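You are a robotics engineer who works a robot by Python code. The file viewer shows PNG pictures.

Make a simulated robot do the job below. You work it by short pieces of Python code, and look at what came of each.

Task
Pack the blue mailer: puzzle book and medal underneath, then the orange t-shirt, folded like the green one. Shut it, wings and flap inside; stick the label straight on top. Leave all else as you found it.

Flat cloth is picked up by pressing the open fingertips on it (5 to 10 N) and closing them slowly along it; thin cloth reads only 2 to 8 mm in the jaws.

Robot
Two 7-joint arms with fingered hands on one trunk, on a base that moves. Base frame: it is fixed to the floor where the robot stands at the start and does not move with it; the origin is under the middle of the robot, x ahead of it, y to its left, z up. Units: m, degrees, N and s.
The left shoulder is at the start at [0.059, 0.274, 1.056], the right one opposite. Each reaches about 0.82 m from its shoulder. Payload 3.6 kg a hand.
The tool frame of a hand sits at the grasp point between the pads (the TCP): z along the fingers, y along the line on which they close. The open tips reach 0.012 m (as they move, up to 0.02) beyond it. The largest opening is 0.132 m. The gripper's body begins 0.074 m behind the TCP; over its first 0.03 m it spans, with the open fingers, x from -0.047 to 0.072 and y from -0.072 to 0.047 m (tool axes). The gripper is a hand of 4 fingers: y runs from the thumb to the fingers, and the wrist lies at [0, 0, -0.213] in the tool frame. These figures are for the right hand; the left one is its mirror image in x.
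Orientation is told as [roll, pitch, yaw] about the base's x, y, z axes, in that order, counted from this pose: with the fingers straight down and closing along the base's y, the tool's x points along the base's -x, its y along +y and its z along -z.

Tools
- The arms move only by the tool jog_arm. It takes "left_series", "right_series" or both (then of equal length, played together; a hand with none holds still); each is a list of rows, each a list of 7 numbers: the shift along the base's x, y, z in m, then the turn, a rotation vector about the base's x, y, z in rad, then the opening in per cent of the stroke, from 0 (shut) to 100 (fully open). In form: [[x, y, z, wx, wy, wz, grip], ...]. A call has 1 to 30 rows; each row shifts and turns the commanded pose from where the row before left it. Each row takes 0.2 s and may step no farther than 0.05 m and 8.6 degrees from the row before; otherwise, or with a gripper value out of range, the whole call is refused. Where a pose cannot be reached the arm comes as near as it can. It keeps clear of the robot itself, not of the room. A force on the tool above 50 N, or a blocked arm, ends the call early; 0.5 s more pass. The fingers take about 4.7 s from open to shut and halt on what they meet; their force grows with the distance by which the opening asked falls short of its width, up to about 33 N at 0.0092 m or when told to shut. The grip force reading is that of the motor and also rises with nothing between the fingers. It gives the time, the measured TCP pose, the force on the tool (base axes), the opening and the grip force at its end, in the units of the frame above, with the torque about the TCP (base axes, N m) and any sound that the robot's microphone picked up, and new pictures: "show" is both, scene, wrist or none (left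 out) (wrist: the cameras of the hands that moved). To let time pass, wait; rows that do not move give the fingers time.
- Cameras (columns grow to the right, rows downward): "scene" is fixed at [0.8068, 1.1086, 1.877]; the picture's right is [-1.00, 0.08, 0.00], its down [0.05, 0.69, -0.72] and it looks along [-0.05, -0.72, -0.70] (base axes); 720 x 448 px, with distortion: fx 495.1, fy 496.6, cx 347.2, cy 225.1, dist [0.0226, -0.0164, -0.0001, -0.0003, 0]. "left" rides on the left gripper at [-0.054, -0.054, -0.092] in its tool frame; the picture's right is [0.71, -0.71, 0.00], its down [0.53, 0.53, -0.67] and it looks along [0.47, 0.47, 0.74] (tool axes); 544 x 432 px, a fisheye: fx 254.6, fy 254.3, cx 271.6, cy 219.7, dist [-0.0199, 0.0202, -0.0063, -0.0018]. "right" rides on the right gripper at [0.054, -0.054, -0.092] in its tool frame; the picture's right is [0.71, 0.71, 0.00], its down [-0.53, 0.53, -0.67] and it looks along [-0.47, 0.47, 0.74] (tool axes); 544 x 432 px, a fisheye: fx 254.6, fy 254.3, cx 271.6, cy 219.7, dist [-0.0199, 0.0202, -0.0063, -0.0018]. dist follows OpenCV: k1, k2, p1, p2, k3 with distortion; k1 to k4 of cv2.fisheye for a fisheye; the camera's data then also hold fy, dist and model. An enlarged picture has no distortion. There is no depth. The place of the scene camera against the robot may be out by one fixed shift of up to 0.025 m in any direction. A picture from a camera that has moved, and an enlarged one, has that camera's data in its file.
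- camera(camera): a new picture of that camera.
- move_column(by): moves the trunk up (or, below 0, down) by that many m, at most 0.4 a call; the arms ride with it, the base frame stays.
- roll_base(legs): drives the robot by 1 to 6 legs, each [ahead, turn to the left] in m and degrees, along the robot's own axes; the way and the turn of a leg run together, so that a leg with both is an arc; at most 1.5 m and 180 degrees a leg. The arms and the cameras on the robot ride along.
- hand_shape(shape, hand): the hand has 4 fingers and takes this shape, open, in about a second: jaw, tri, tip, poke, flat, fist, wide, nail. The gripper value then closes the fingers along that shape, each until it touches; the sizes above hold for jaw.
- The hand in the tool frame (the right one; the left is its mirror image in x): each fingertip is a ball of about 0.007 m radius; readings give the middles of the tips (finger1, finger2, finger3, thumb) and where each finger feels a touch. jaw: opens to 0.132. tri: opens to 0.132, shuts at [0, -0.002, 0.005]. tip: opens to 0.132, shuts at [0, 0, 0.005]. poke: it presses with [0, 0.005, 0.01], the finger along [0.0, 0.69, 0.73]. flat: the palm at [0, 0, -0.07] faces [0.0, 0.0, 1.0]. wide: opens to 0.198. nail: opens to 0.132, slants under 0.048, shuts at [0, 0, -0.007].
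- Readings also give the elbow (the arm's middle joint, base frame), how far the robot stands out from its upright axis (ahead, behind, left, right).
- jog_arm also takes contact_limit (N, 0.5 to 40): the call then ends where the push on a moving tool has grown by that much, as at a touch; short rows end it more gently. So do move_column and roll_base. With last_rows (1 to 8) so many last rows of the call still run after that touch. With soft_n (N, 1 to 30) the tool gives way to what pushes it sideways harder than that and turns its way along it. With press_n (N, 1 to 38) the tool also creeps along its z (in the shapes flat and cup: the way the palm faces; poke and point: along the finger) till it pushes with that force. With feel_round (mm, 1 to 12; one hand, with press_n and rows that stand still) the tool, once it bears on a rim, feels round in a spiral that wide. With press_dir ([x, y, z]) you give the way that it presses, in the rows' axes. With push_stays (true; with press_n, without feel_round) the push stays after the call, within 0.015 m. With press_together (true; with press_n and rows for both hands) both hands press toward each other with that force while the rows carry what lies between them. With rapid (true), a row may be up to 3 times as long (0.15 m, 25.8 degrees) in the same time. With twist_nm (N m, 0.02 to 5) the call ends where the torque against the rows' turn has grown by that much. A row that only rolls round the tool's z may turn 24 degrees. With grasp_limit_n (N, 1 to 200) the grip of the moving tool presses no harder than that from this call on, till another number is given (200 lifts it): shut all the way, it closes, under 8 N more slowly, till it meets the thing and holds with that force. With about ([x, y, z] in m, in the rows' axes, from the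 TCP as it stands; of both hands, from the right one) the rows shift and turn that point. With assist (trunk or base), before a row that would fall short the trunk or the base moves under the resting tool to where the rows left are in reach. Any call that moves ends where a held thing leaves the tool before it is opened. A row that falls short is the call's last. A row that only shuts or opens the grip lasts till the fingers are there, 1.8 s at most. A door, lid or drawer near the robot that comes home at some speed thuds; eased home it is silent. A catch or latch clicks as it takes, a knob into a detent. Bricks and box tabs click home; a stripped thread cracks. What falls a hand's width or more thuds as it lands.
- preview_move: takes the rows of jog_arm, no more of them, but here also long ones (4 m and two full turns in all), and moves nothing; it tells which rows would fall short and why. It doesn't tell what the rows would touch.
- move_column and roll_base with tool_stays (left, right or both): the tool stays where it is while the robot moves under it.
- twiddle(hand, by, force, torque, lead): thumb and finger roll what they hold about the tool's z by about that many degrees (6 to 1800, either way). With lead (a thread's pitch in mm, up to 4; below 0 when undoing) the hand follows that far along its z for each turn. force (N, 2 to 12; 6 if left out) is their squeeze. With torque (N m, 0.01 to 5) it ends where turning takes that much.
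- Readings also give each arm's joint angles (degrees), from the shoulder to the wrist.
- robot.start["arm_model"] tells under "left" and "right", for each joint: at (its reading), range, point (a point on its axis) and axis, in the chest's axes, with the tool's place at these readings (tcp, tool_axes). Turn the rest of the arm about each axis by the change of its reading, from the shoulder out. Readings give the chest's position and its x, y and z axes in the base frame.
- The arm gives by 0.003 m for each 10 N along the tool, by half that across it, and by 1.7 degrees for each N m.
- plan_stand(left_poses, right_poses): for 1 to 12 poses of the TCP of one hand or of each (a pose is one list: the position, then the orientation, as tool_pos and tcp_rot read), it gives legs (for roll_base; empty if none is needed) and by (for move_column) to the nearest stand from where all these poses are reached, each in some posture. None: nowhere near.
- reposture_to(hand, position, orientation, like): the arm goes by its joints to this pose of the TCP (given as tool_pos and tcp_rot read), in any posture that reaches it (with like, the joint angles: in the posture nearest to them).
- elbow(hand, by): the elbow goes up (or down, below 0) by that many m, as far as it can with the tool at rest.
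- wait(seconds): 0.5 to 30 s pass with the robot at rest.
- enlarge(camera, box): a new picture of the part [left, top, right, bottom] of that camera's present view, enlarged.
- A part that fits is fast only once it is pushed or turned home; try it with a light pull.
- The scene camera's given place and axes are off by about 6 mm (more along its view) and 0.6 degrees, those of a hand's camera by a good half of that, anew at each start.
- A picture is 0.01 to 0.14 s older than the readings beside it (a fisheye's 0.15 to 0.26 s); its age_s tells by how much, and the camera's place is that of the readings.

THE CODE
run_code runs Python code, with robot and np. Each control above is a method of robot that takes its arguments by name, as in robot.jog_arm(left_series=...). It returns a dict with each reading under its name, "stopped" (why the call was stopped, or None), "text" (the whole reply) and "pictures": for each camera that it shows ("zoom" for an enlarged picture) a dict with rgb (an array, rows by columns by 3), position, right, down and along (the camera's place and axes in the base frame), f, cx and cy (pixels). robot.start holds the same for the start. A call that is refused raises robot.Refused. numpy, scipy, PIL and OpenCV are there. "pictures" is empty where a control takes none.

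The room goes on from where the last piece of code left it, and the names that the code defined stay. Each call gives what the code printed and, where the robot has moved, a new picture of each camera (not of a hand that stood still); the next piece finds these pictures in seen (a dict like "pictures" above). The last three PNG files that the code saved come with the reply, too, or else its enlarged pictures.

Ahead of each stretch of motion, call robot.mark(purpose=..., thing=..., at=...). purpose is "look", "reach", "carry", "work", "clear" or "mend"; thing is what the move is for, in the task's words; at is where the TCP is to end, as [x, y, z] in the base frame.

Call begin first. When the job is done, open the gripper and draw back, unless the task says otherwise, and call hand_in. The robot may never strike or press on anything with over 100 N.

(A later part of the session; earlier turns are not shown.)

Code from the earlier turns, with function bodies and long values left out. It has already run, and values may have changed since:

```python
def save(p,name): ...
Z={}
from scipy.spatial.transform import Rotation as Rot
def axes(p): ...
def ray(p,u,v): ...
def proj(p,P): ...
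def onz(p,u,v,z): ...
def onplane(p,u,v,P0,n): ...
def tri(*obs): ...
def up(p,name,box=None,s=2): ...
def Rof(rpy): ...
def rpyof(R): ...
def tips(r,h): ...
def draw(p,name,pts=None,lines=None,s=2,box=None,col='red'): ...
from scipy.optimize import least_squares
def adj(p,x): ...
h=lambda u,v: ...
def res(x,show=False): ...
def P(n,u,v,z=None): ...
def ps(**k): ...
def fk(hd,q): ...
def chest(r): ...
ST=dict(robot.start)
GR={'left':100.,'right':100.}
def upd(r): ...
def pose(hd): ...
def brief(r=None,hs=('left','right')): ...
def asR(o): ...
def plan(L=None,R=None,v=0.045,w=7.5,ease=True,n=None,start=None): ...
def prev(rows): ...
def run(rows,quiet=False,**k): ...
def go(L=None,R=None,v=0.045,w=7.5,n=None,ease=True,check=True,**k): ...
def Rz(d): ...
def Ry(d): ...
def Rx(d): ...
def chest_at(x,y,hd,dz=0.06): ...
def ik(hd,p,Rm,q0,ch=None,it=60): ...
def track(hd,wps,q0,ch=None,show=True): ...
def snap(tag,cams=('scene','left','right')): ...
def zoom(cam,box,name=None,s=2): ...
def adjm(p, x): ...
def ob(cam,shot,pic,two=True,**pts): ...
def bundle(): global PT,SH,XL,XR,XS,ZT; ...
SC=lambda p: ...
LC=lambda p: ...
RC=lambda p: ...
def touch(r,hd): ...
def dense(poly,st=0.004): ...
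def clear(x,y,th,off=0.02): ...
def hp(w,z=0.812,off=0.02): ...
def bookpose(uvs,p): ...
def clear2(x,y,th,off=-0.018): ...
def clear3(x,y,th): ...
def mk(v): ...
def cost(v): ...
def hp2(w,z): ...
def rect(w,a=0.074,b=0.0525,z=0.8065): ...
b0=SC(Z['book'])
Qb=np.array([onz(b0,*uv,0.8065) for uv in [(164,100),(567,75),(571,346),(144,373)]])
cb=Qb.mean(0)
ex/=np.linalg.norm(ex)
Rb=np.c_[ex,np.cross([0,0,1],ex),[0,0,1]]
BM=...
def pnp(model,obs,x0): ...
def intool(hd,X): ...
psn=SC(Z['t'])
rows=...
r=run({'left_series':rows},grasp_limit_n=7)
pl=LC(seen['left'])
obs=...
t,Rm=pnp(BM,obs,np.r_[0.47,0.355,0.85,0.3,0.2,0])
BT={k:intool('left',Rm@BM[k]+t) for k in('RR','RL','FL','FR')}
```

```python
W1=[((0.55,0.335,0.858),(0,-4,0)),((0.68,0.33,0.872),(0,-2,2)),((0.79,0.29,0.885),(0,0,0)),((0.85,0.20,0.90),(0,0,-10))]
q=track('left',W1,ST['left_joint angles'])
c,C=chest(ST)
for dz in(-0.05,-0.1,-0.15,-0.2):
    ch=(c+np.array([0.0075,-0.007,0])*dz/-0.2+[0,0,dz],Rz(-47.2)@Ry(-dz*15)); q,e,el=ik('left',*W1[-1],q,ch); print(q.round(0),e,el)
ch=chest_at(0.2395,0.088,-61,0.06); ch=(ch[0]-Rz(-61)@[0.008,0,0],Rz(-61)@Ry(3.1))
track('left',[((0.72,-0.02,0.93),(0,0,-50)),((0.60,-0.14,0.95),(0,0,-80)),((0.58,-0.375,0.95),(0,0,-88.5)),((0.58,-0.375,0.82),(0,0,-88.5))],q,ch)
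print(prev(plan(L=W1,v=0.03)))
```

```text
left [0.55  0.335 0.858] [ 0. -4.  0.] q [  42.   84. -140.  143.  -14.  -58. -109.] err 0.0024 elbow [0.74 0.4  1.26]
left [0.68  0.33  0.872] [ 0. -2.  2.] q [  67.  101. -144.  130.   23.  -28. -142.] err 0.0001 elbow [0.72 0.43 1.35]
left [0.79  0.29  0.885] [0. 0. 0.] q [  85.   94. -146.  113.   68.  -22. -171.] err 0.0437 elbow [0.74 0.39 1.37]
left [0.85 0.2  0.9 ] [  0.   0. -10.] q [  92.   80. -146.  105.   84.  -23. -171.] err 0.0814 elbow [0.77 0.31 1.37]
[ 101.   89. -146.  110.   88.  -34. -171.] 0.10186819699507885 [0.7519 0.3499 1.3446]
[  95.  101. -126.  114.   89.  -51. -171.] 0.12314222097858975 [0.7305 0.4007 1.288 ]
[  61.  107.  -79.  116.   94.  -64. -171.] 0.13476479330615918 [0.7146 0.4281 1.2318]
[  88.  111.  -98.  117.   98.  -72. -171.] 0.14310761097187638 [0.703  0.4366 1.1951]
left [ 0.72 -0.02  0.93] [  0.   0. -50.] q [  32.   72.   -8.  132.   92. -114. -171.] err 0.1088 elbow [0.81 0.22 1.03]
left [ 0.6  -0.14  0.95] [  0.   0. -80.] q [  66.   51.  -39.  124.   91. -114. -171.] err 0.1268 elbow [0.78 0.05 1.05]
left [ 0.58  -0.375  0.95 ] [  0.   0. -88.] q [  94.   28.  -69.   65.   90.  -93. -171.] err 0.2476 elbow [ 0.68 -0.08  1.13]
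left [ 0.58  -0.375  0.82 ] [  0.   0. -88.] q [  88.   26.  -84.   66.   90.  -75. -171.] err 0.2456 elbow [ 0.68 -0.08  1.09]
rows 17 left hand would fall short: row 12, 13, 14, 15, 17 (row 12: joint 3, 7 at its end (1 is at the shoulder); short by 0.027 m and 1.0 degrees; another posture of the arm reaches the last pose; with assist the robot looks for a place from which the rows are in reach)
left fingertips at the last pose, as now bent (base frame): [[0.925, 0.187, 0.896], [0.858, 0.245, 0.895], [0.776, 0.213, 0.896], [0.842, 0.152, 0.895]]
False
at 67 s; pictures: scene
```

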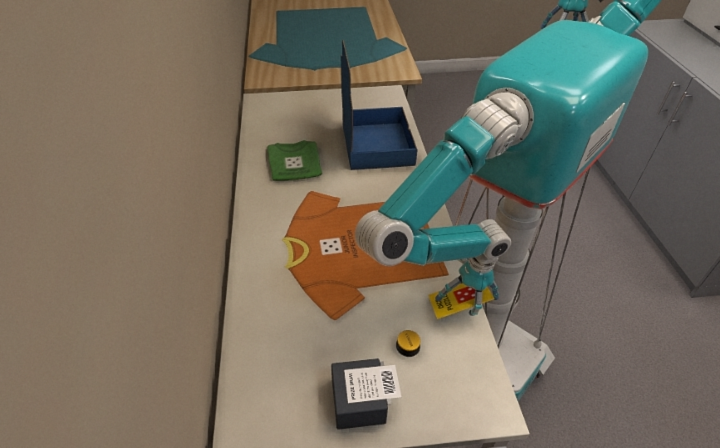

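```python
W1=[((0.55,0.335,0.858),(0,-4,3)),((0.67,0.31,0.872),(0,-2,25)),((0.77,0.22,0.885),(0,0,55)),((0.80,0.10,0.90),(0,0,75))]
q=track('left',W1,ST['left_joint angles'])
c,C=chest(ST)
for dz in(-0.05,-0.1,-0.15,-0.2):
    ch=(c+np.array([0.0075,-0.007,0])*dz/-0.2+[0,0,dz],Rz(-47.2)@Ry(-dz*15)); q,e,el=ik('left',*W1[-1],q,ch); print(q.round(0),e,el)
ch=chest_at(0.2395,0.088,-61,0.06); ch=(ch[0]-Rz(-61)@[0.008,0,0],Rz(-61)@Ry(3.1))
track('left',[((0.72,-0.06,0.93),(0,0,70)),((0.60,-0.16,0.95),(0,0,85)),((0.58,-0.375,0.95),(0,0,91.5)),((0.58,-0.375,0.82),(0,0,91.5))],q,ch)
print(prev(plan(L=W1,v=0.03)))
```

```text
left [0.55  0.335 0.858] [ 0. -4.  3.] q [  42.   83. -140.  143.  -14.  -58. -106.] err 0.0026 elbow [0.74 0.4  1.26]
left [0.67  0.31  0.872] [ 0. -2. 25.] q [  67.   97. -141.  132.   24.  -33. -116.] err 0.0001 elbow [0.73 0.41 1.34]
left [0.77  0.22  0.885] [ 0.  0. 55.] q [  83.   87. -140.  116.   70.  -28. -117.] err 0.0 elbow [0.76 0.35 1.36]
left [0.8 0.1 0.9] [ 0.  0. 75.] q [  89.   70. -135.  105.   91.  -33. -103.] err 0.0 elbow [0.78 0.26 1.36]
[  97.   77. -135.  110.   93.  -39. -105.] 7.619270206493321e-05 [0.7707 0.2822 1.336 ]
[ 105.   83. -135.  115.   97.  -46. -108.] 7.208866717413226e-05 [0.7607 0.3088 1.3097]
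[ 114.   89. -134.  117.  100.  -55. -110.] 6.533404185164203e-05 [0.7491 0.3343 1.2753]
[ 123.   94. -133.  119.  104.  -64. -112.] 6.017882792494259e-05 [0.7382 0.3557 1.2339]
left [ 0.72 -0.06  0.93] [ 0.  0. 70.] q [ 128.   87. -131.  126.  107.  -64.  -91.] err 0.0 elbow [0.78 0.2  1.26]
left [ 0.6  -0.16  0.95] [ 0.  0. 85.] q [ 130.   59. -122.  119.  119.  -57.  -60.] err 0.0 elbow [0.72 0.06 1.31]
left [ 0.58  -0.375  0.95 ] [ 0.  0. 92.] q [ 114.   24. -113.   54.  132.  -75.  -76.] err 0.0001 elbow [ 0.62 -0.09  1.22]
left [ 0.58  -0.375  0.82 ] [ 0.  0. 92.] q [ 103.   18. -117.   53.  128.  -64.  -75.] err 0.0 elbow [ 0.62 -0.11  1.14]
rows 18 every row is in reach
left fingertips at the last pose, as now bent (base frame): [[0.819, 0.174, 0.896], [0.756, 0.112, 0.895], [0.78, 0.028, 0.896], [0.847, 0.088, 0.895]]
True
at 67 s; pictures: scene
```

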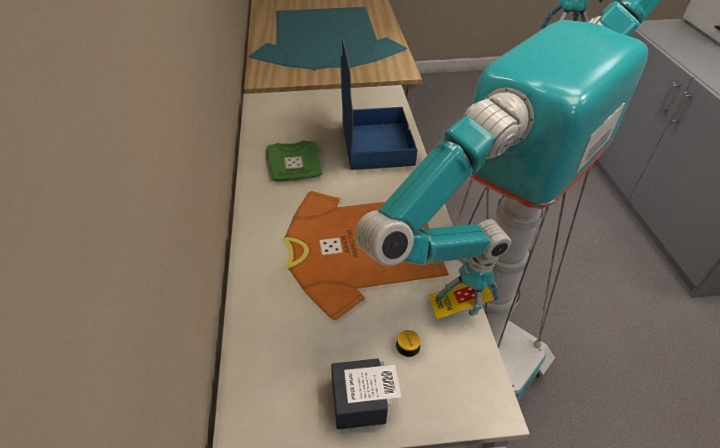

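```python
robot.mark(purpose='carry',thing='puzzle book',at=[0.58,-0.385,0.83])
W1=[((0.55,0.335,0.86),(0,-4,3),60),((0.67,0.30,0.878),(0,-2,25)),((0.75,0.19,0.90),(0,0,58)),((0.71,0.03,0.93),(0,0,90))]
r=go(L=W1,v=0.028,w=6); print(r['left_fingertips'])
```

```text
rows 22 every row is in reach
left fingertips at the last pose, as now bent (base frame): [[0.71, 0.106, 0.926], [0.665, 0.03, 0.925], [0.71, -0.045, 0.926], [0.759, 0.031, 0.925]]
t 71.8 stopped: None base [0.2395, 0.0881, -47.2]
  left [0.7104, 0.0303, 0.9295] [0.2, -0.3, 89.9] F [-0.2, 0.4, -0.6] gap 0.0892 gf 7.3 q [73.5, 68.8, -102.1, 117.0, 75.9, -57.1, -66.1]
  * left_touch [None, [-0.0018, 0.0532, -0.0338], None, [0.0004, -0.0475, -0.0004]]
  * left joints allow a turn about the tool's z of [110.0, -240.0]
[[-0.0752, -0.0002, 0.0036], [-0.0004, 0.0454, 0.0045], [0.075, -0.0004, 0.0035], [0.0005, -0.0504, 0.005]]
at 72 s; pictures: scene, left
```

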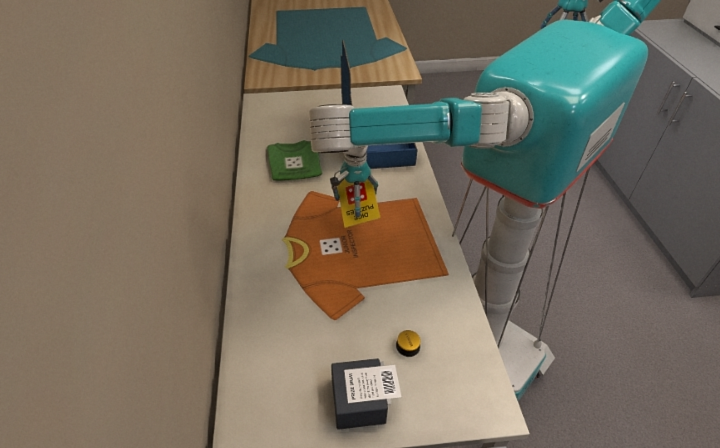

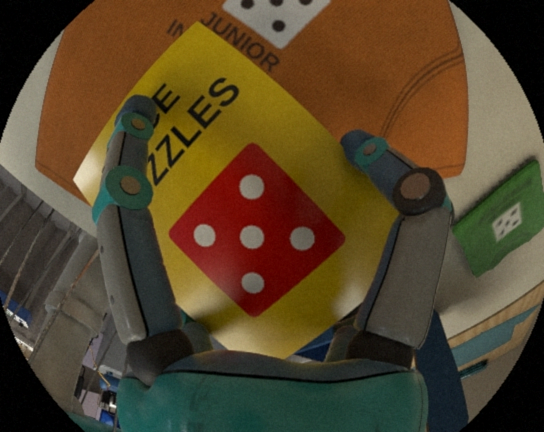

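```python
print('right wing top',tri((SC(Z['lid']),308,110),(RC(Z['boxr']),10,434)))
for uv in [(10,434),(80,481),(147,269),(200,229),(250,199),(262,198)]: print(uv,onplane(RC(Z['boxr']),*uv,[0.712,-0.525,0.9],[1,0.027,0]))
for uv in [(318,28),(358,205),(362,322),(374,418)]: print(uv,onplane(SC(Z['lid']),*uv,[0.7,-0.25,0.9],[0,1,0]),onplane(SC(Z['lid']),*uv,[0.7,-0.19,0.9],[0,1,0]))
Z['r2']=zoom('right',[190,220,390,400],'a.png')
up(Z['lid'],'b.png')
```

```text
right wing top (array([ 0.7096, -0.5702,  1.0702]), [0.0022, 0.0022])
(10, 434) [ 0.7133 -0.5713  1.0726]
(80, 481) [ 0.7117 -0.5126  1.1004]
(147, 269) [ 0.7133 -0.5715  0.9722]
(200, 229) [ 0.7128 -0.554   0.9285]
(250, 199) [ 0.712  -0.5248  0.881 ]
(262, 198) [ 0.7116 -0.5112  0.8756]
(318, 28) [ 0.725  -0.25    1.2624] [ 0.7291 -0.19    1.289 ]
(358, 205) [ 0.705 -0.25   1.167] [ 0.7099 -0.19    1.1979]
(362, 322) [ 0.7027 -0.25    1.0993] [ 0.7078 -0.19    1.1332]
(374, 418) [ 0.696  -0.25    1.0402] [ 0.7014 -0.19    1.0767]
at 72 s; pictures: a.png, b.png
```

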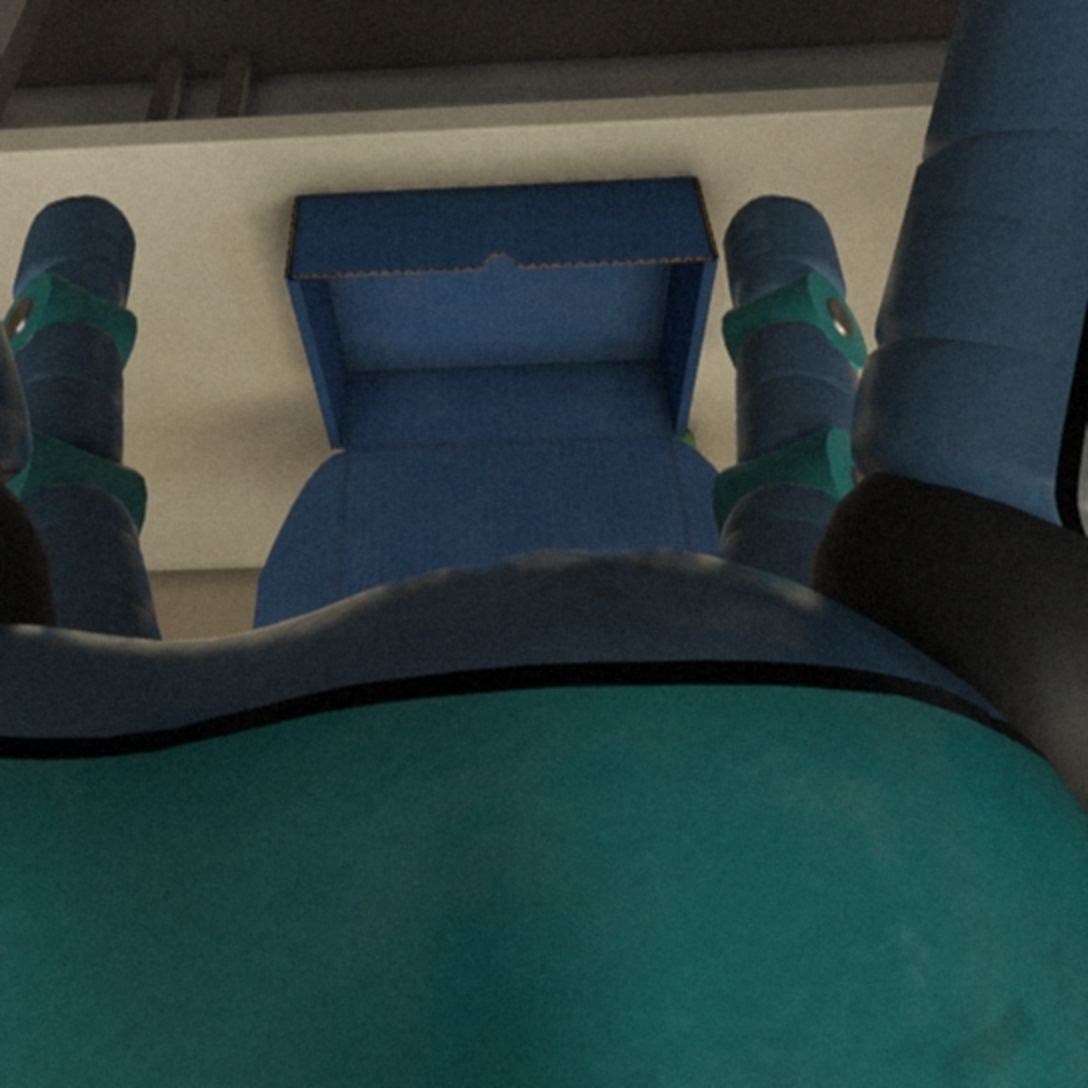

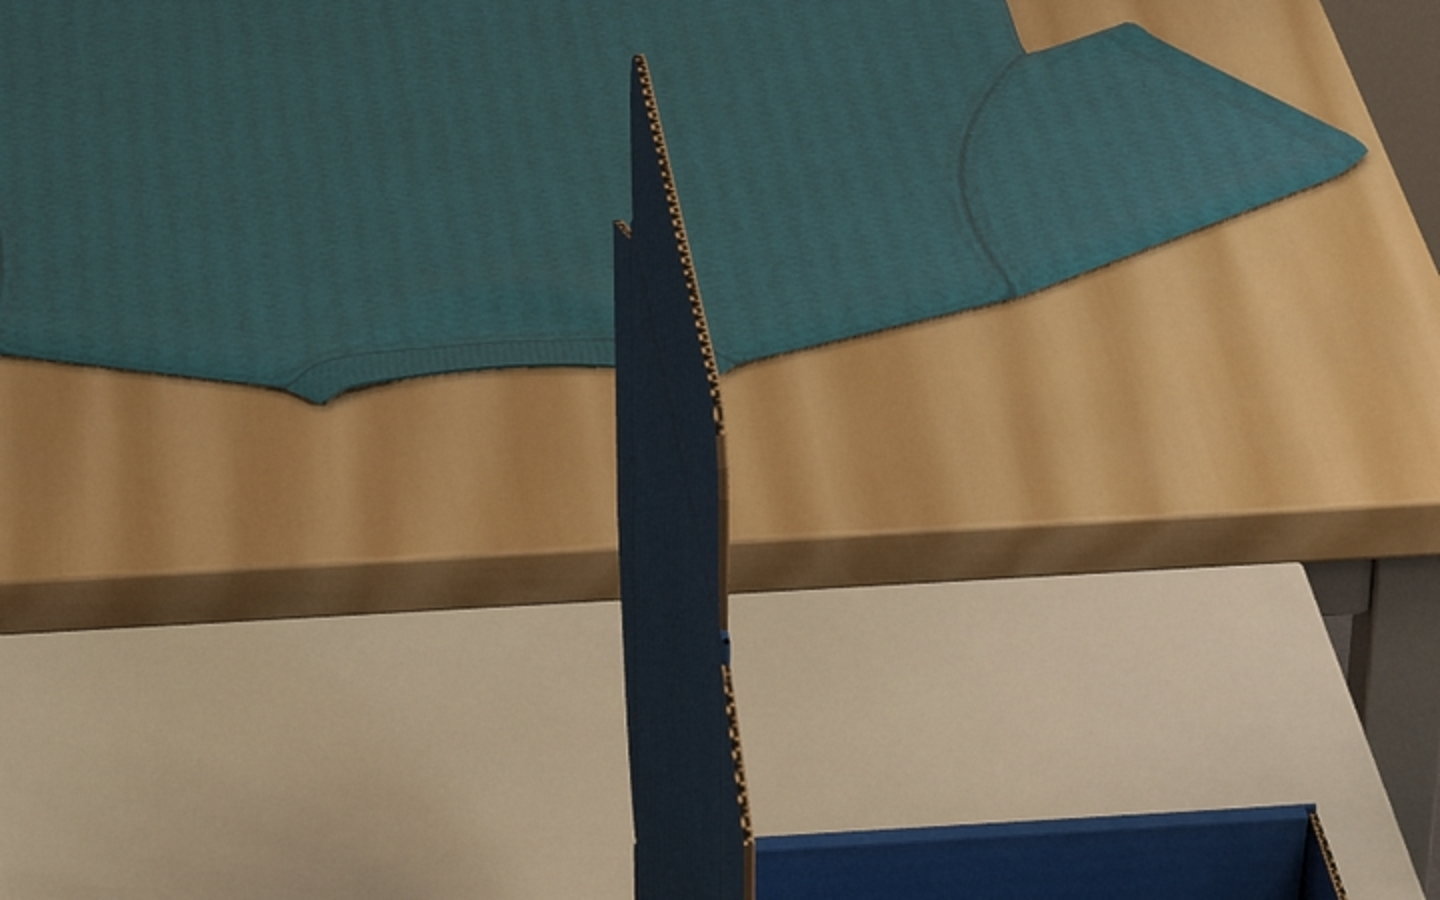

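```python
r=upd(robot.move_column(by=-0.2,tool_stays='left')); brief(r,['left']); print(r['chest position'],r['left_elbow'])
if not r['stopped']:
    r=upd(robot.roll_base(legs=[[0,-14]])); brief(r); print(r['chest position'],r['left_elbow'])
    W2=[((0.615,-0.17,0.945),(0,0,86)),((0.582,-0.30,0.95),(0,0,91)),((0.578,-0.385,0.93),(0,0,91.5))]
    prev(plan(L=W2+[((0.578,-0.385,0.82),(0,0,91.5))],v=0.03))
    track('left',W2,ST['left_joint angles'])
```

```text
t 75.2 stopped: None base [0.2395, 0.0881, -47.2]
  left [0.7105, 0.03, 0.9304] [0.2, -0.4, 89.8] F [-0.2, 0.2, -0.4] gap 0.0892 gf 6.8 q [97.3, 85.5, -90.1, 128.0, 102.5, -77.5, -73.2]
  * left_touch [None, [-0.0004, 0.0528, -0.0345], None, [0.0001, -0.0475, 0.0001]]
[0.2448, 0.0802, 1.0901] [0.7661, 0.3069, 1.203]
t 76.7 stopped: None base [0.2452, 0.092, -61.5]
  left [0.6904, -0.0829, 0.9302] [0.2, -0.1, 75.6] F [0.0, 0.4, -0.6] gap 0.0892 gf 7.3 q [97.2, 85.9, -90.0, 128.2, 102.4, -77.3, -73.2]
  right [-0.1104, -0.345, 0.9882] [-0.1, 0.1, -61.6] F [-0.3, -0.2, -0.3] gap 0.1319 gf 0.1 q [42.1, 146.7, -56.9, 129.0, -52.6, 64.1, 87.1]
  * left_touch [None, [-0.0006, 0.0529, -0.0338], None, [-0.0005, -0.0472, -0.0001]]
[0.2514, 0.0798, 1.0891] [0.813, 0.1738, 1.2019]
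rows 17 every row is in reach
left fingertips at the last pose, as now bent (base frame): [[0.576, -0.309, 0.816], [0.533, -0.386, 0.815], [0.58, -0.459, 0.816], [0.628, -0.383, 0.815]]
left [ 0.615 -0.17   0.945] [ 0.  0. 86.] q [102.  64. -88. 117. 105. -78. -51.] err 0.0 elbow [0.79 0.06 1.21]
left [ 0.582 -0.3    0.95 ] [ 0.  0. 91.] q [104.  41. -88.  85. 107. -82. -55.] err 0.0 elbow [ 0.72 -0.05  1.19]
left [ 0.578 -0.385  0.93 ] [ 0.  0. 92.] q [102.  23. -89.  52. 107. -85. -69.] err 0.0001 elbow [ 0.65 -0.1   1.16]
at 77 s; pictures: scene, right, left
```

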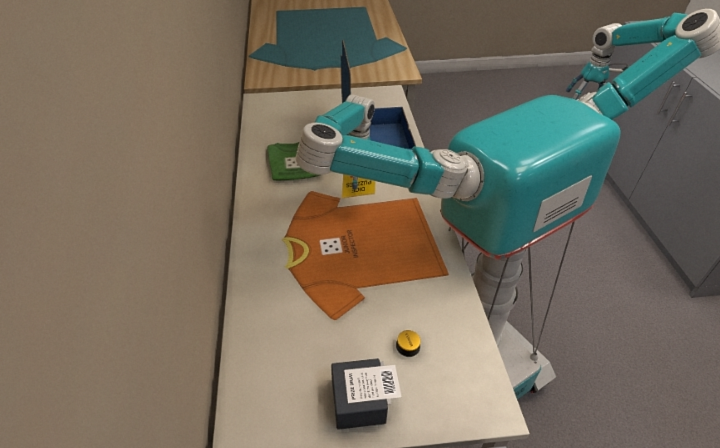

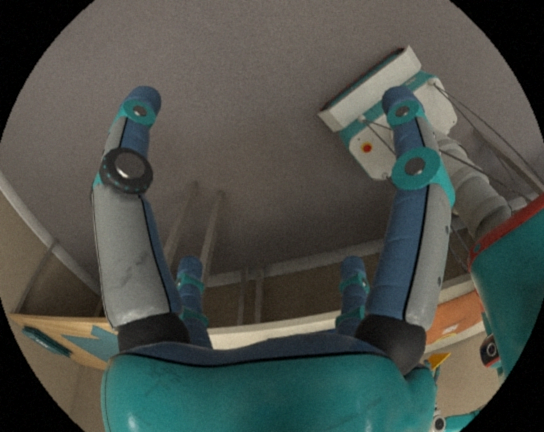

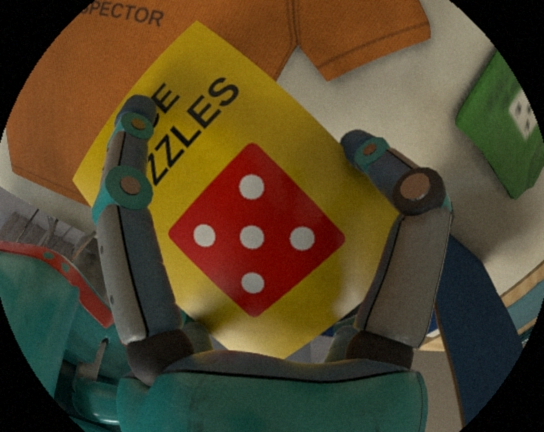

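```python
W2=[((0.60,-0.16,0.945),(0,0,86)),((0.575,-0.30,0.945),(0,0,91)),((0.573,-0.385,0.92),(0,0,91.5))]
r=go(L=W2,v=0.028); print(r['left_elbow'])
Z['t']=zoom('scene',[320,60,450,180],'a.png')
```

```text
rows 15 every row is in reach
left fingertips at the last pose, as now bent (base frame): [[0.571, -0.309, 0.916], [0.528, -0.385, 0.915], [0.575, -0.459, 0.916], [0.623, -0.383, 0.915]]
t 80.6 stopped: None base [0.2452, 0.092, -61.5]
  left [0.5729, -0.3849, 0.9198] [-0.2, 0.1, 91.5] F [-0.2, 0.5, -0.5] gap 0.0892 gf 7.0 q [100.9, 22.8, -87.1, 53.0, 105.2, -84.7, -67.9]
  * left_touch [None, [-0.0011, 0.0538, -0.0346], None, [0.0002, -0.0472, 0.0006]]
  * left joints allow a turn about the tool's z of [100.0, -250.0]
[0.6461, -0.1048, 1.1529]
at 81 s; pictures: scene, left, a.png
```

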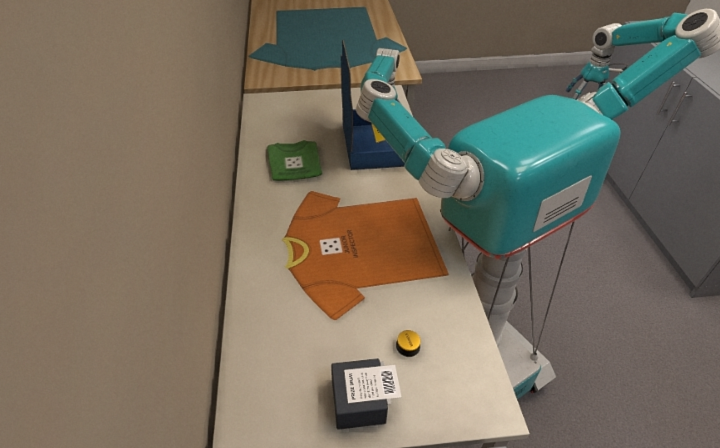

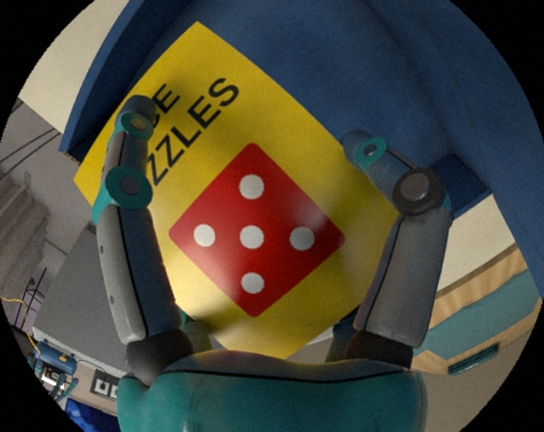

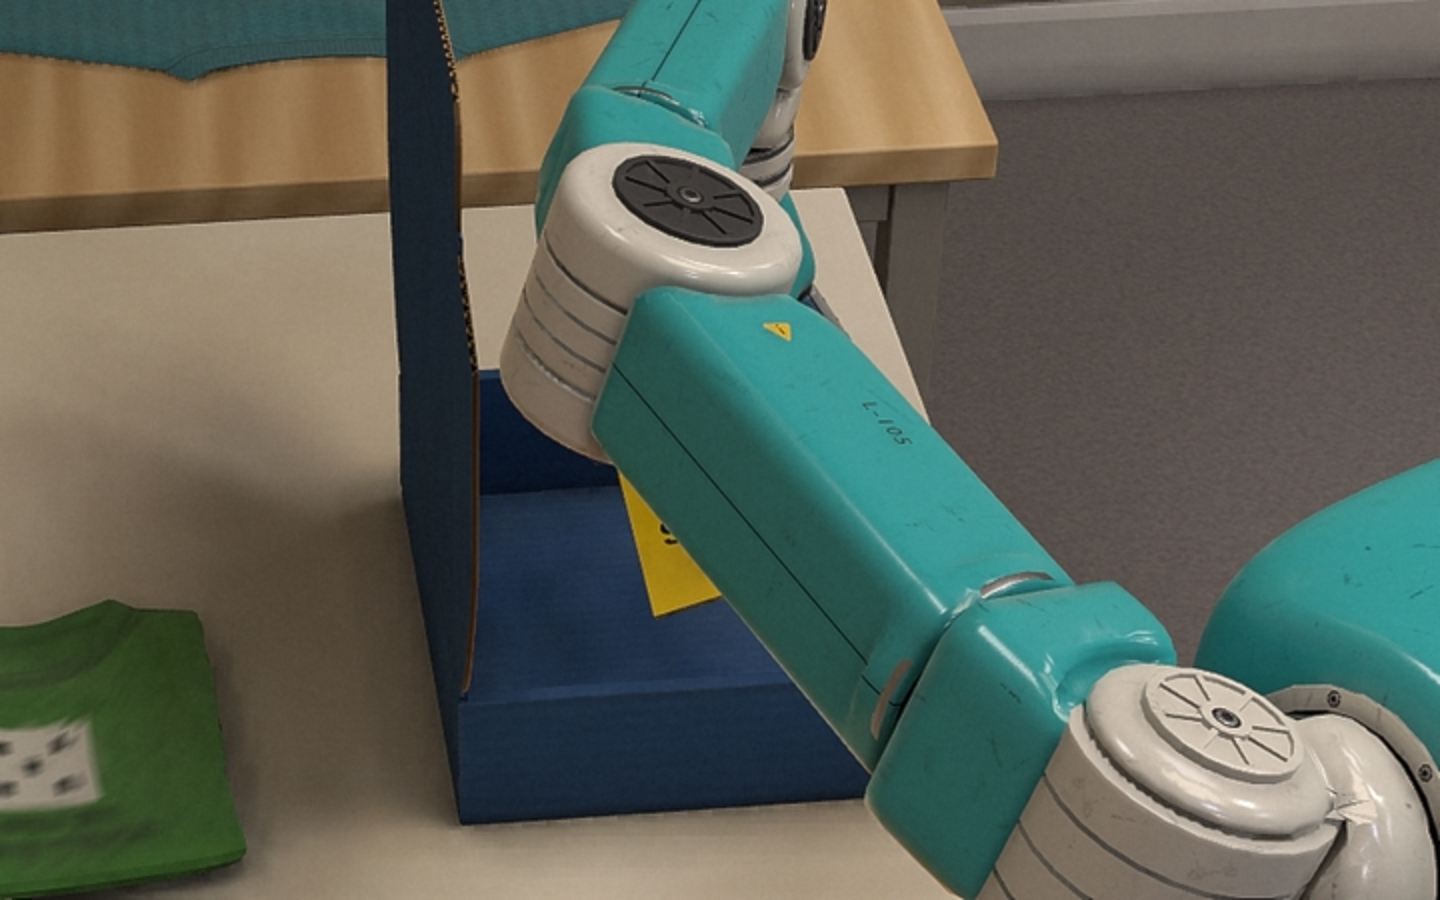

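```python
BOXT=np.array([[0.4745,-0.2518,0.874],[0.7027,-0.2474,0.874],[0.711,-0.521,0.874],[0.483,-0.5256,0.874],[0.4745,-0.2518,0.874]])
draw(LC(seen['left']),'a.png',lines=[BOXT,BOXT-[0,0,0.068]])
r=go(L=[((0.573,-0.387,0.847),(0,0,91.5),60)],v=0.016,check=False)
r=run({'left_series':[[0,0,-0.001,0,0,0,g] for g in(64,67,69,69,69)]+[[0,0,-0.004,0,0,0,69.5]]*5},contact_limit=4); print(r['left_fingertips'])
```

```text
t 82.6 stopped: None base [0.2452, 0.092, -61.5]
  left [0.5731, -0.3864, 0.848] [-0.2, 0.1, 91.5] F [-0.1, 0.4, -0.5] gap 0.0892 gf 7.5 q [95.0, 19.9, -90.0, 51.4, 102.6, -78.2, -68.3]
  * left_touch [None, [-0.0009, 0.0536, -0.034], None, [-0.0002, -0.0465, -0.0002]]
  * left joints allow a turn about the tool's z of [100.0, -250.0]
t 85.1 stopped: None base [0.2452, 0.092, -61.5]
  left [0.5724, -0.3854, 0.8236] [-0.3, -0.3, 91.6] F [-0.5, -0.2, 2.0] gap 0.0934 gf 0.1 q [92.7, 18.3, -90.4, 49.6, 101.2, -77.0, -68.7]
  * left_touch [[-0.0748, -0.0002, 0.0072], [-0.0012, 0.0522, -0.0295], None, [0.0, -0.0531, -0.0318]]
  * left joints allow a turn about the tool's z of [100.0, -250.0]
[[-0.0763, 0.0, 0.0035], [0.0006, 0.047, 0.0051], [0.075, -0.0004, 0.0035], [0.0005, -0.0504, 0.005]]
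at 85 s; pictures: scene, left, a.png
```

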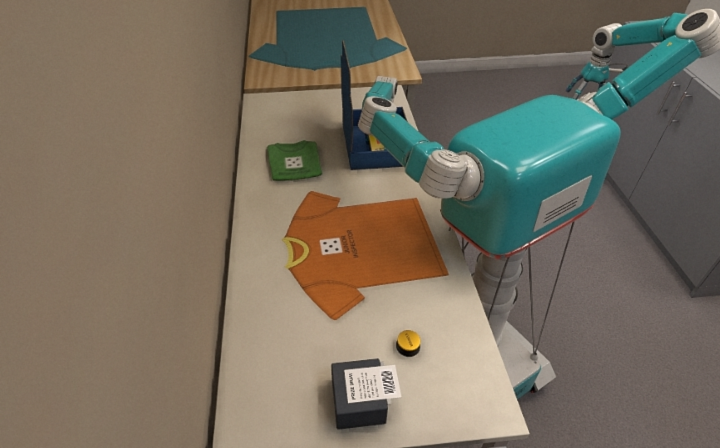

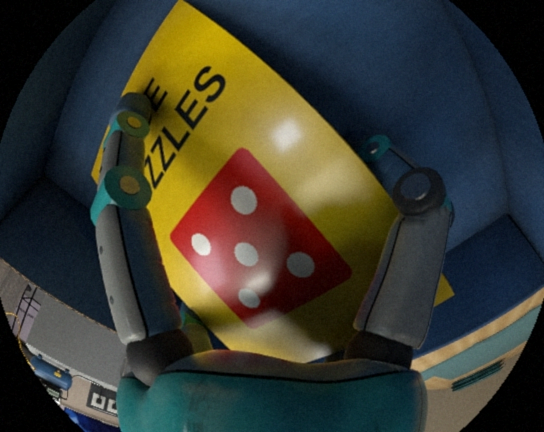

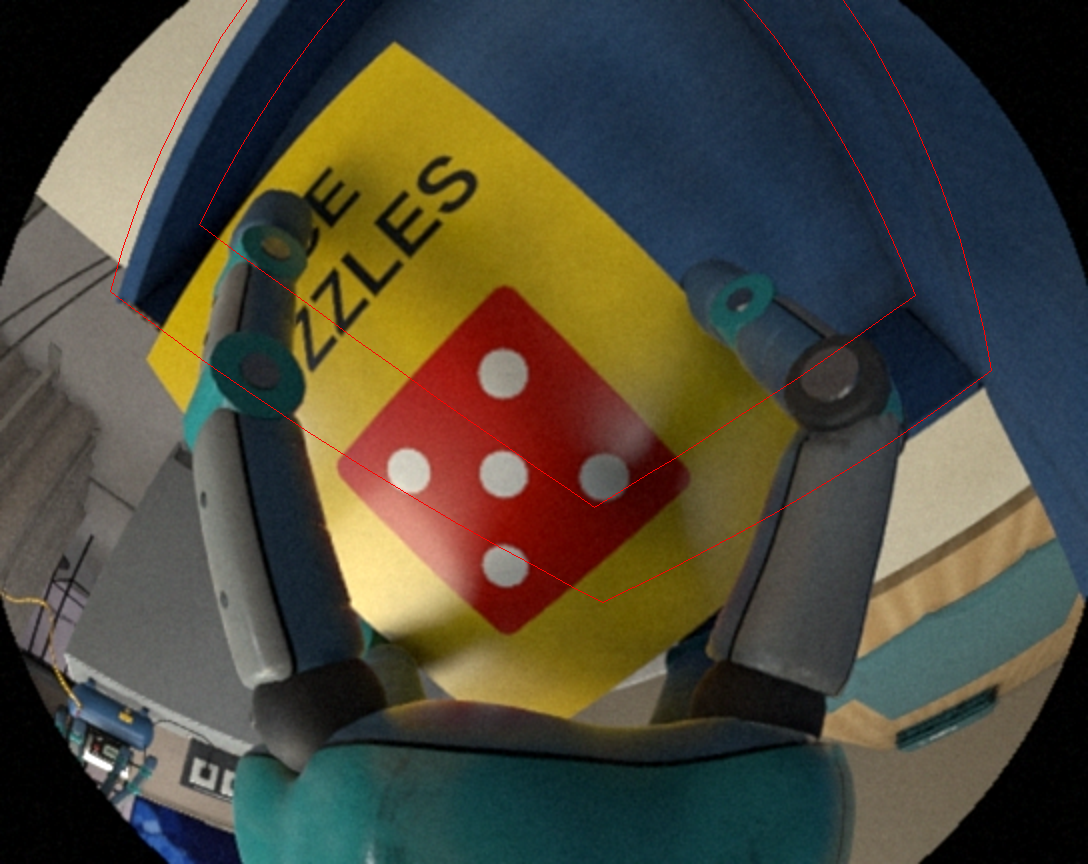

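```python
robot.mark(purpose='clear',thing='puzzle book',at=[0.575,-0.38,0.93])
r=run({'left_series':[[0,0,0,0,0,0,g] for g in np.arange(72,92,2.4)]+[[0,0,0,0,0,0,92]]}); print(r['left_fingertips'])
```

```text
t 88.5 stopped: None base [0.2452, 0.092, -61.5]
  left [0.5728, -0.3863, 0.8222] [-0.1, 0.1, 91.5] F [-0.1, 0.4, 0.0] gap 0.1201 gf 0.1 q [92.6, 18.5, -90.3, 49.9, 101.1, -76.4, -68.7]
  * left_mean force [-0.22, 0.29, 0.47]
  * right_mean force [-0.04, -0.17, 0.01]
  * left joints allow a turn about the tool's z of [100.0, -250.0]
[[-0.0933, 0.0002, -0.0072], [-0.0006, 0.0683, 0.0051], [0.0956, -0.0005, -0.0087], [-0.0009, -0.0679, 0.0055]]
at 88 s; pictures: scene, left
```

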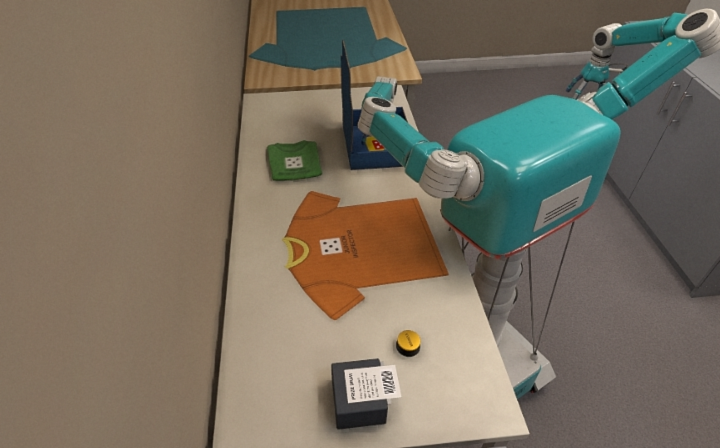

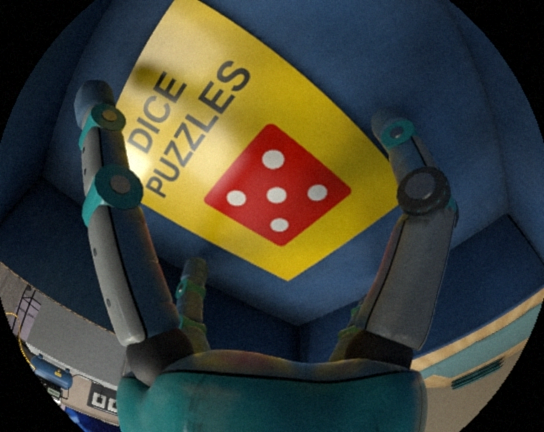

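```python
pl=LC(seen['left'])
obs=[(pl,k,uv) for k,uv in dict(FL=(288,281),dRR=(273,159),dFR=(318,192),dC=(277,195),dRL=(236,197),dFL=(280,225)).items()]
t,Rm=pnp(BM,obs,np.r_[0.57,-0.36,0.81,0,0,1.6]); print(t,Rot.from_matrix(Rm).as_euler('xyz',degrees=True)); BOOKC=t
Wa=[((0.573,-0.385,0.90),(0,0,91.5),92),((0.576,-0.30,0.93),(0,0,91.5)),((0.60,-0.15,0.93),(0,0,100))]
Wb=[((0.74,0.0,0.92),(0,0,130)),((0.80,0.20,0.91),(0,0,170)),((0.73,0.38,0.90),(0,0,205)),((0.62,0.457,0.87),(0,0,225)),((0.62,0.457,0.828),(0,0,225))]
track('left',Wa+Wb,ST['left_joint angles'])
prev(plan(L=Wa+Wb))
```

```text
rms 0.31714030533277726
[ 0.5732 -0.3673  0.811 ] [-0.8589  0.6041 96.8915]
Traceback (most recent call last):
  File "code53", line 7, in <module>
    track('left',Wa+Wb,ST['left_joint angles'])
    ~~~~~^^^^^^^^^^^^^^^^^^^^^^^^^^^^^^^^^^^^^^
  File "code11", line 86, in track
    for pp,rr in wps:
        ^^^^^
ValueError: too many values to unpack (expected 2)
at 88 s; pictures: none, as the robot has not moved
```

```python
_track=track
def track(hd,wps,q0=None,ch=None,show=True): return _track(hd,[w[:2] for w in wps],ST[hd+'_joint angles'] if q0 is None else q0,ch,show)
track('left',Wa+Wb)
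prev(plan(L=Wa+Wb))
```

```text
left [ 0.573 -0.385  0.9  ] [ 0.  0. 92.] q [ 99.  22. -88.  53. 104. -83. -68.] err 0.0 elbow [ 0.65 -0.11  1.14]
left [ 0.576 -0.3    0.93 ] [ 0.  0. 92.] q [101.  40. -87.  85. 105. -81. -53.] err 0.0 elbow [ 0.72 -0.05  1.18]
left [ 0.6  -0.15  0.93] [  0.   0. 100.] q [101.  65. -88. 123. 102. -77. -32.] err 0.0 elbow [0.79 0.06 1.2 ]
left [0.74 0.   0.92] [  0.   0. 130.] q [ 94. 105. -94. 134. 100. -76. -33.] err 0.0 elbow [0.8  0.28 1.2 ]
left [0.8  0.2  0.91] [  0.   0. 170.] q [  87.  145. -101.  134.   99.  -74.  -35.] err 0.0001 elbow [0.66 0.44 1.2 ]
left [0.73 0.38 0.9 ] [   0.    0. -155.] q [  16.  146. -108.  135.  163.  -25.  -92.] err 0.1016 elbow [0.67 0.33 1.33]
left [0.62  0.457 0.87 ] [   0.    0. -135.] q [  28.  146. -142.  134.  163.  -18. -101.] err 0.0989 elbow [0.64 0.37 1.31]
left [0.62  0.457 0.828] [   0.    0. -135.] q [  38.  146. -146.  133.  163.   -9.  -98.] err 0.0725 elbow [0.64 0.39 1.3 ]
rows 31 left hand would fall short: row 11, 12, 13, 14, 15, 16 (row 11: joint 2 at its end (1 is at the shoulder); short by 0.047 m and 9.0 degrees; another posture of the arm reaches the last pose; with assist the robot looks for a place from which the rows are in reach)
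left fingertips at the last pose, as now bent (base frame): [[0.554, 0.391, 0.835], [0.668, 0.409, 0.823], [0.688, 0.525, 0.837], [0.572, 0.505, 0.823]]
at 88 s; pictures: scene
```

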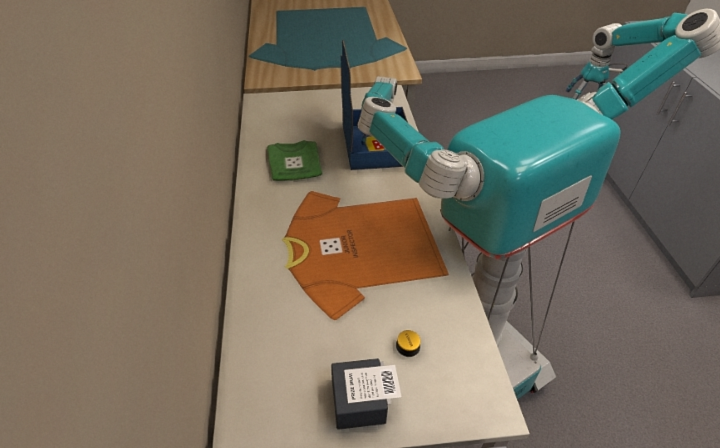

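```python
Wa=[((0.573,-0.385,0.905),(0,0,91.5),92),((0.576,-0.30,0.93),(0,0,91.5)),((0.60,-0.16,0.93),(0,0,100)),((0.66,-0.05,0.92),(0,0,120))]
robot.mark(purpose='clear',thing='puzzle book',at=[0.66,-0.05,0.92])
r=go(L=Wa,v=0.04)
Z['t']=zoom('scene',[320,80,450,180],'a.png')
robot.mark(purpose='reach',thing='medal',at=[0.62,0.457,0.83])
r=upd(robot.hand_shape(shape='jaw',hand='left')); GR['left']=100
r=upd(robot.roll_base(legs=[[0,44]])); brief(r)
Wb=[((0.635,0.41,0.895),(0,0,176),75),((0.62,0.457,0.865),(0,0,180),62)]
track('left',Wb); prev(plan(L=Wb+[((0.62,0.457,0.828),(0,0,180),62)]))
```

```text
rows 13 every row is in reach
left fingertips at the last pose, as now bent (base frame): [[0.613, 0.031, 0.927], [0.601, -0.084, 0.915], [0.708, -0.133, 0.929], [0.719, -0.016, 0.915]]
t 92.0 stopped: None base [0.2452, 0.092, -61.6]
  left [0.6599, -0.0499, 0.9205] [0.4, -0.1, 119.8] F [-0.2, 0.1, -0.1] gap 0.1204 gf 0.2 q [99.7, 88.6, -93.6, 138.0, 100.5, -74.1, -22.1]
  * left joints allow a turn about the tool's z of [150.0, -190.0]
t 95.8 stopped: None base [0.2392, 0.0675, -17.4]
  left [0.6372, 0.2527, 0.92] [0.4, -0.1, 164.2] F [-0.6, 0.0, 0.0] gap 0.1316 gf 0.0 q [99.5, 88.6, -93.6, 138.0, 100.3, -74.1, -21.8]
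  right [0.2864, -0.4936, 0.9884] [-0.1, 0.0, -17.7] F [0.1, -0.3, -0.3] gap 0.1319 gf 0.0 q [43.4, 146.3, -57.3, 129.2, -53.3, 64.8, 88.0]
left [0.635 0.41  0.895] [  0.   0. 176.] q [  91.  118. -100.  136.   96.  -72.  -42.] err 0.0 elbow [0.44 0.61 1.2 ]
left [0.62  0.457 0.865] [  0.   0. 180.] q [  87.  124. -106.  135.   92.  -65.  -48.] err 0.0 elbow [0.41 0.61 1.2 ]
rows 8 every row is in reach
left fingertips at the last pose, as now bent (base frame): [[0.547, 0.457, 0.823], [0.62, 0.385, 0.823], [0.693, 0.457, 0.823], [0.62, 0.53, 0.823]]
at 96 s; pictures: scene, right, left, a.png
```

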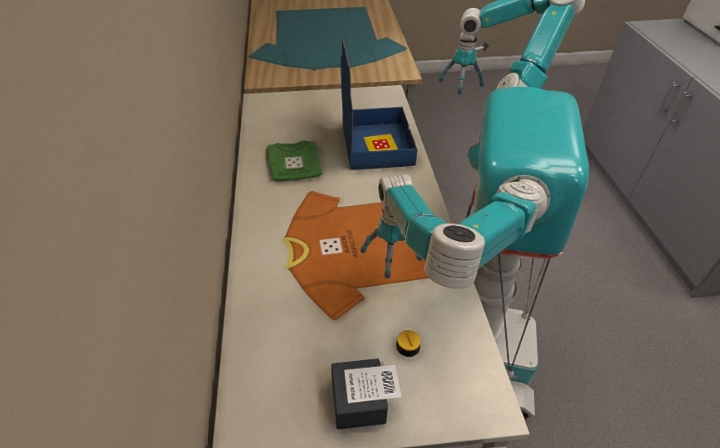

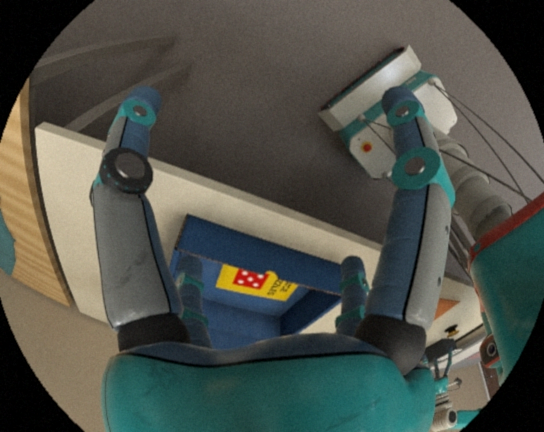

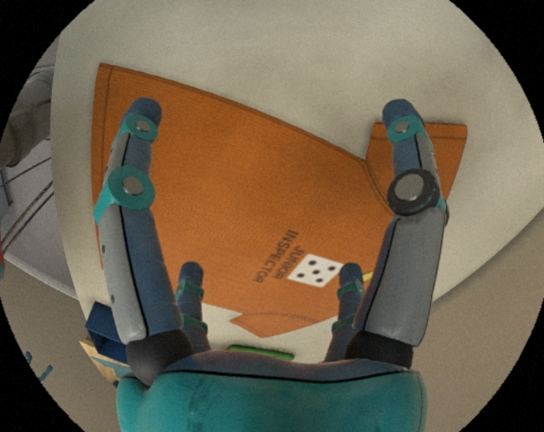

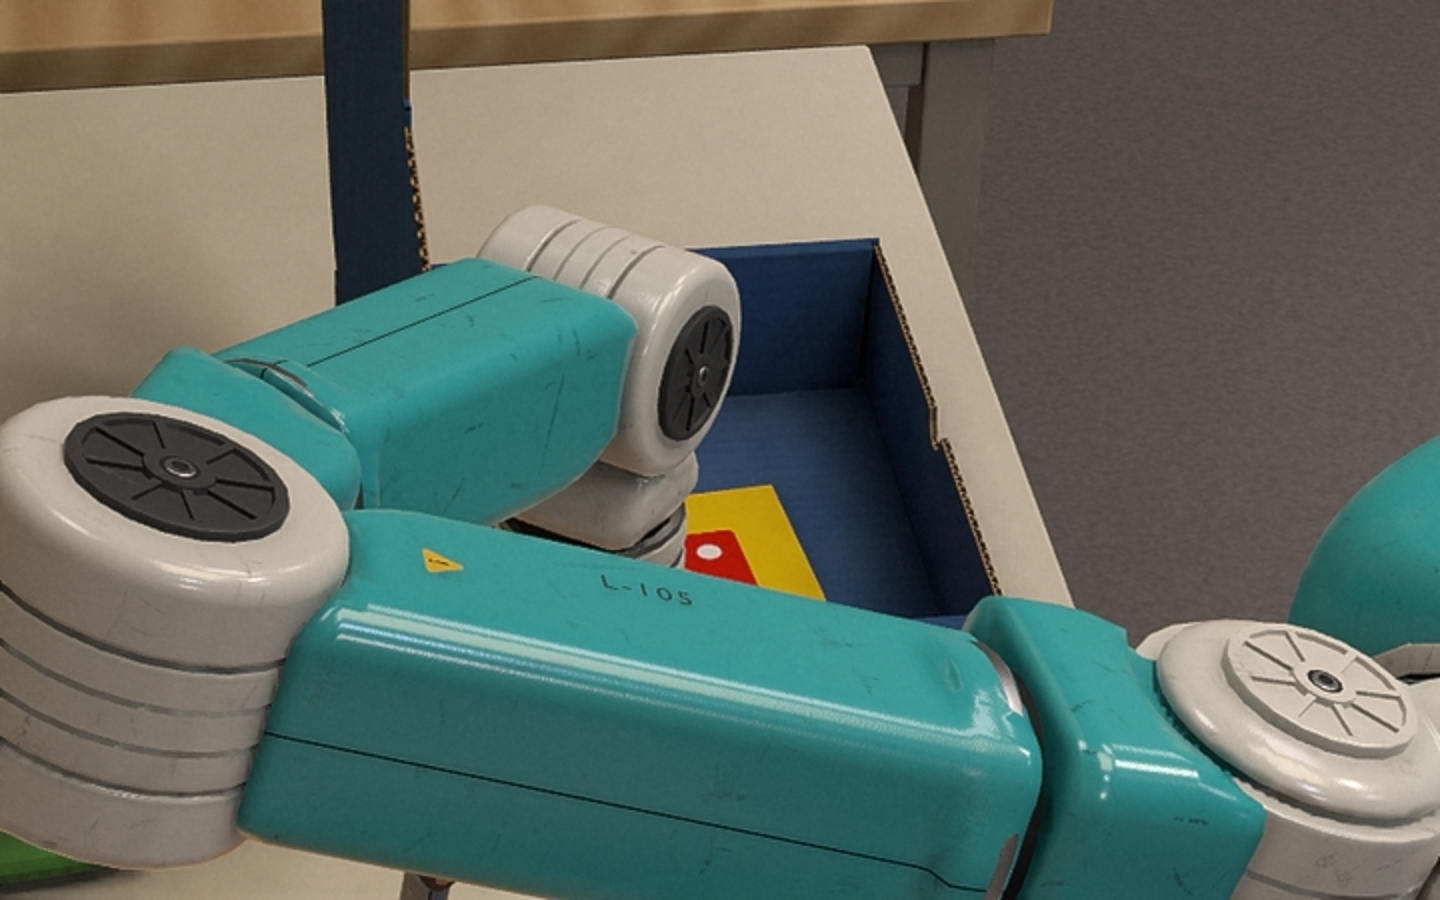

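```python
r=go(L=Wb,v=0.028); print(r['left_fingertips'])
Z['t']=zoom('left',[200,130,350,280],'a.png')
Z['t2']=zoom('scene',[370,280,450,370],'b.png')
```

```text
rows 10 every row is in reach
left fingertips at the last pose, as now bent (base frame): [[0.547, 0.457, 0.86], [0.62, 0.385, 0.86], [0.693, 0.457, 0.86], [0.62, 0.53, 0.86]]
t 98.2 stopped: None base [0.2392, 0.0674, -17.4]
  left [0.6202, 0.4568, 0.8646] [-0.2, 0.1, 180.0] F [-0.2, -0.1, -0.1] gap 0.0858 gf 4.7 q [87.2, 124.5, -105.8, 135.1, 91.7, -66.0, -47.4]
  * left joints allow a turn about the tool's z of [120.0, -220.0]
[[-0.0484, 0.0008, 0.0046], [0.0002, 0.0477, 0.0055], [0.0479, 0.0004, 0.0047], [0.0003, -0.049, 0.005]]
at 98 s; pictures: scene, left, a.png, b.png
```

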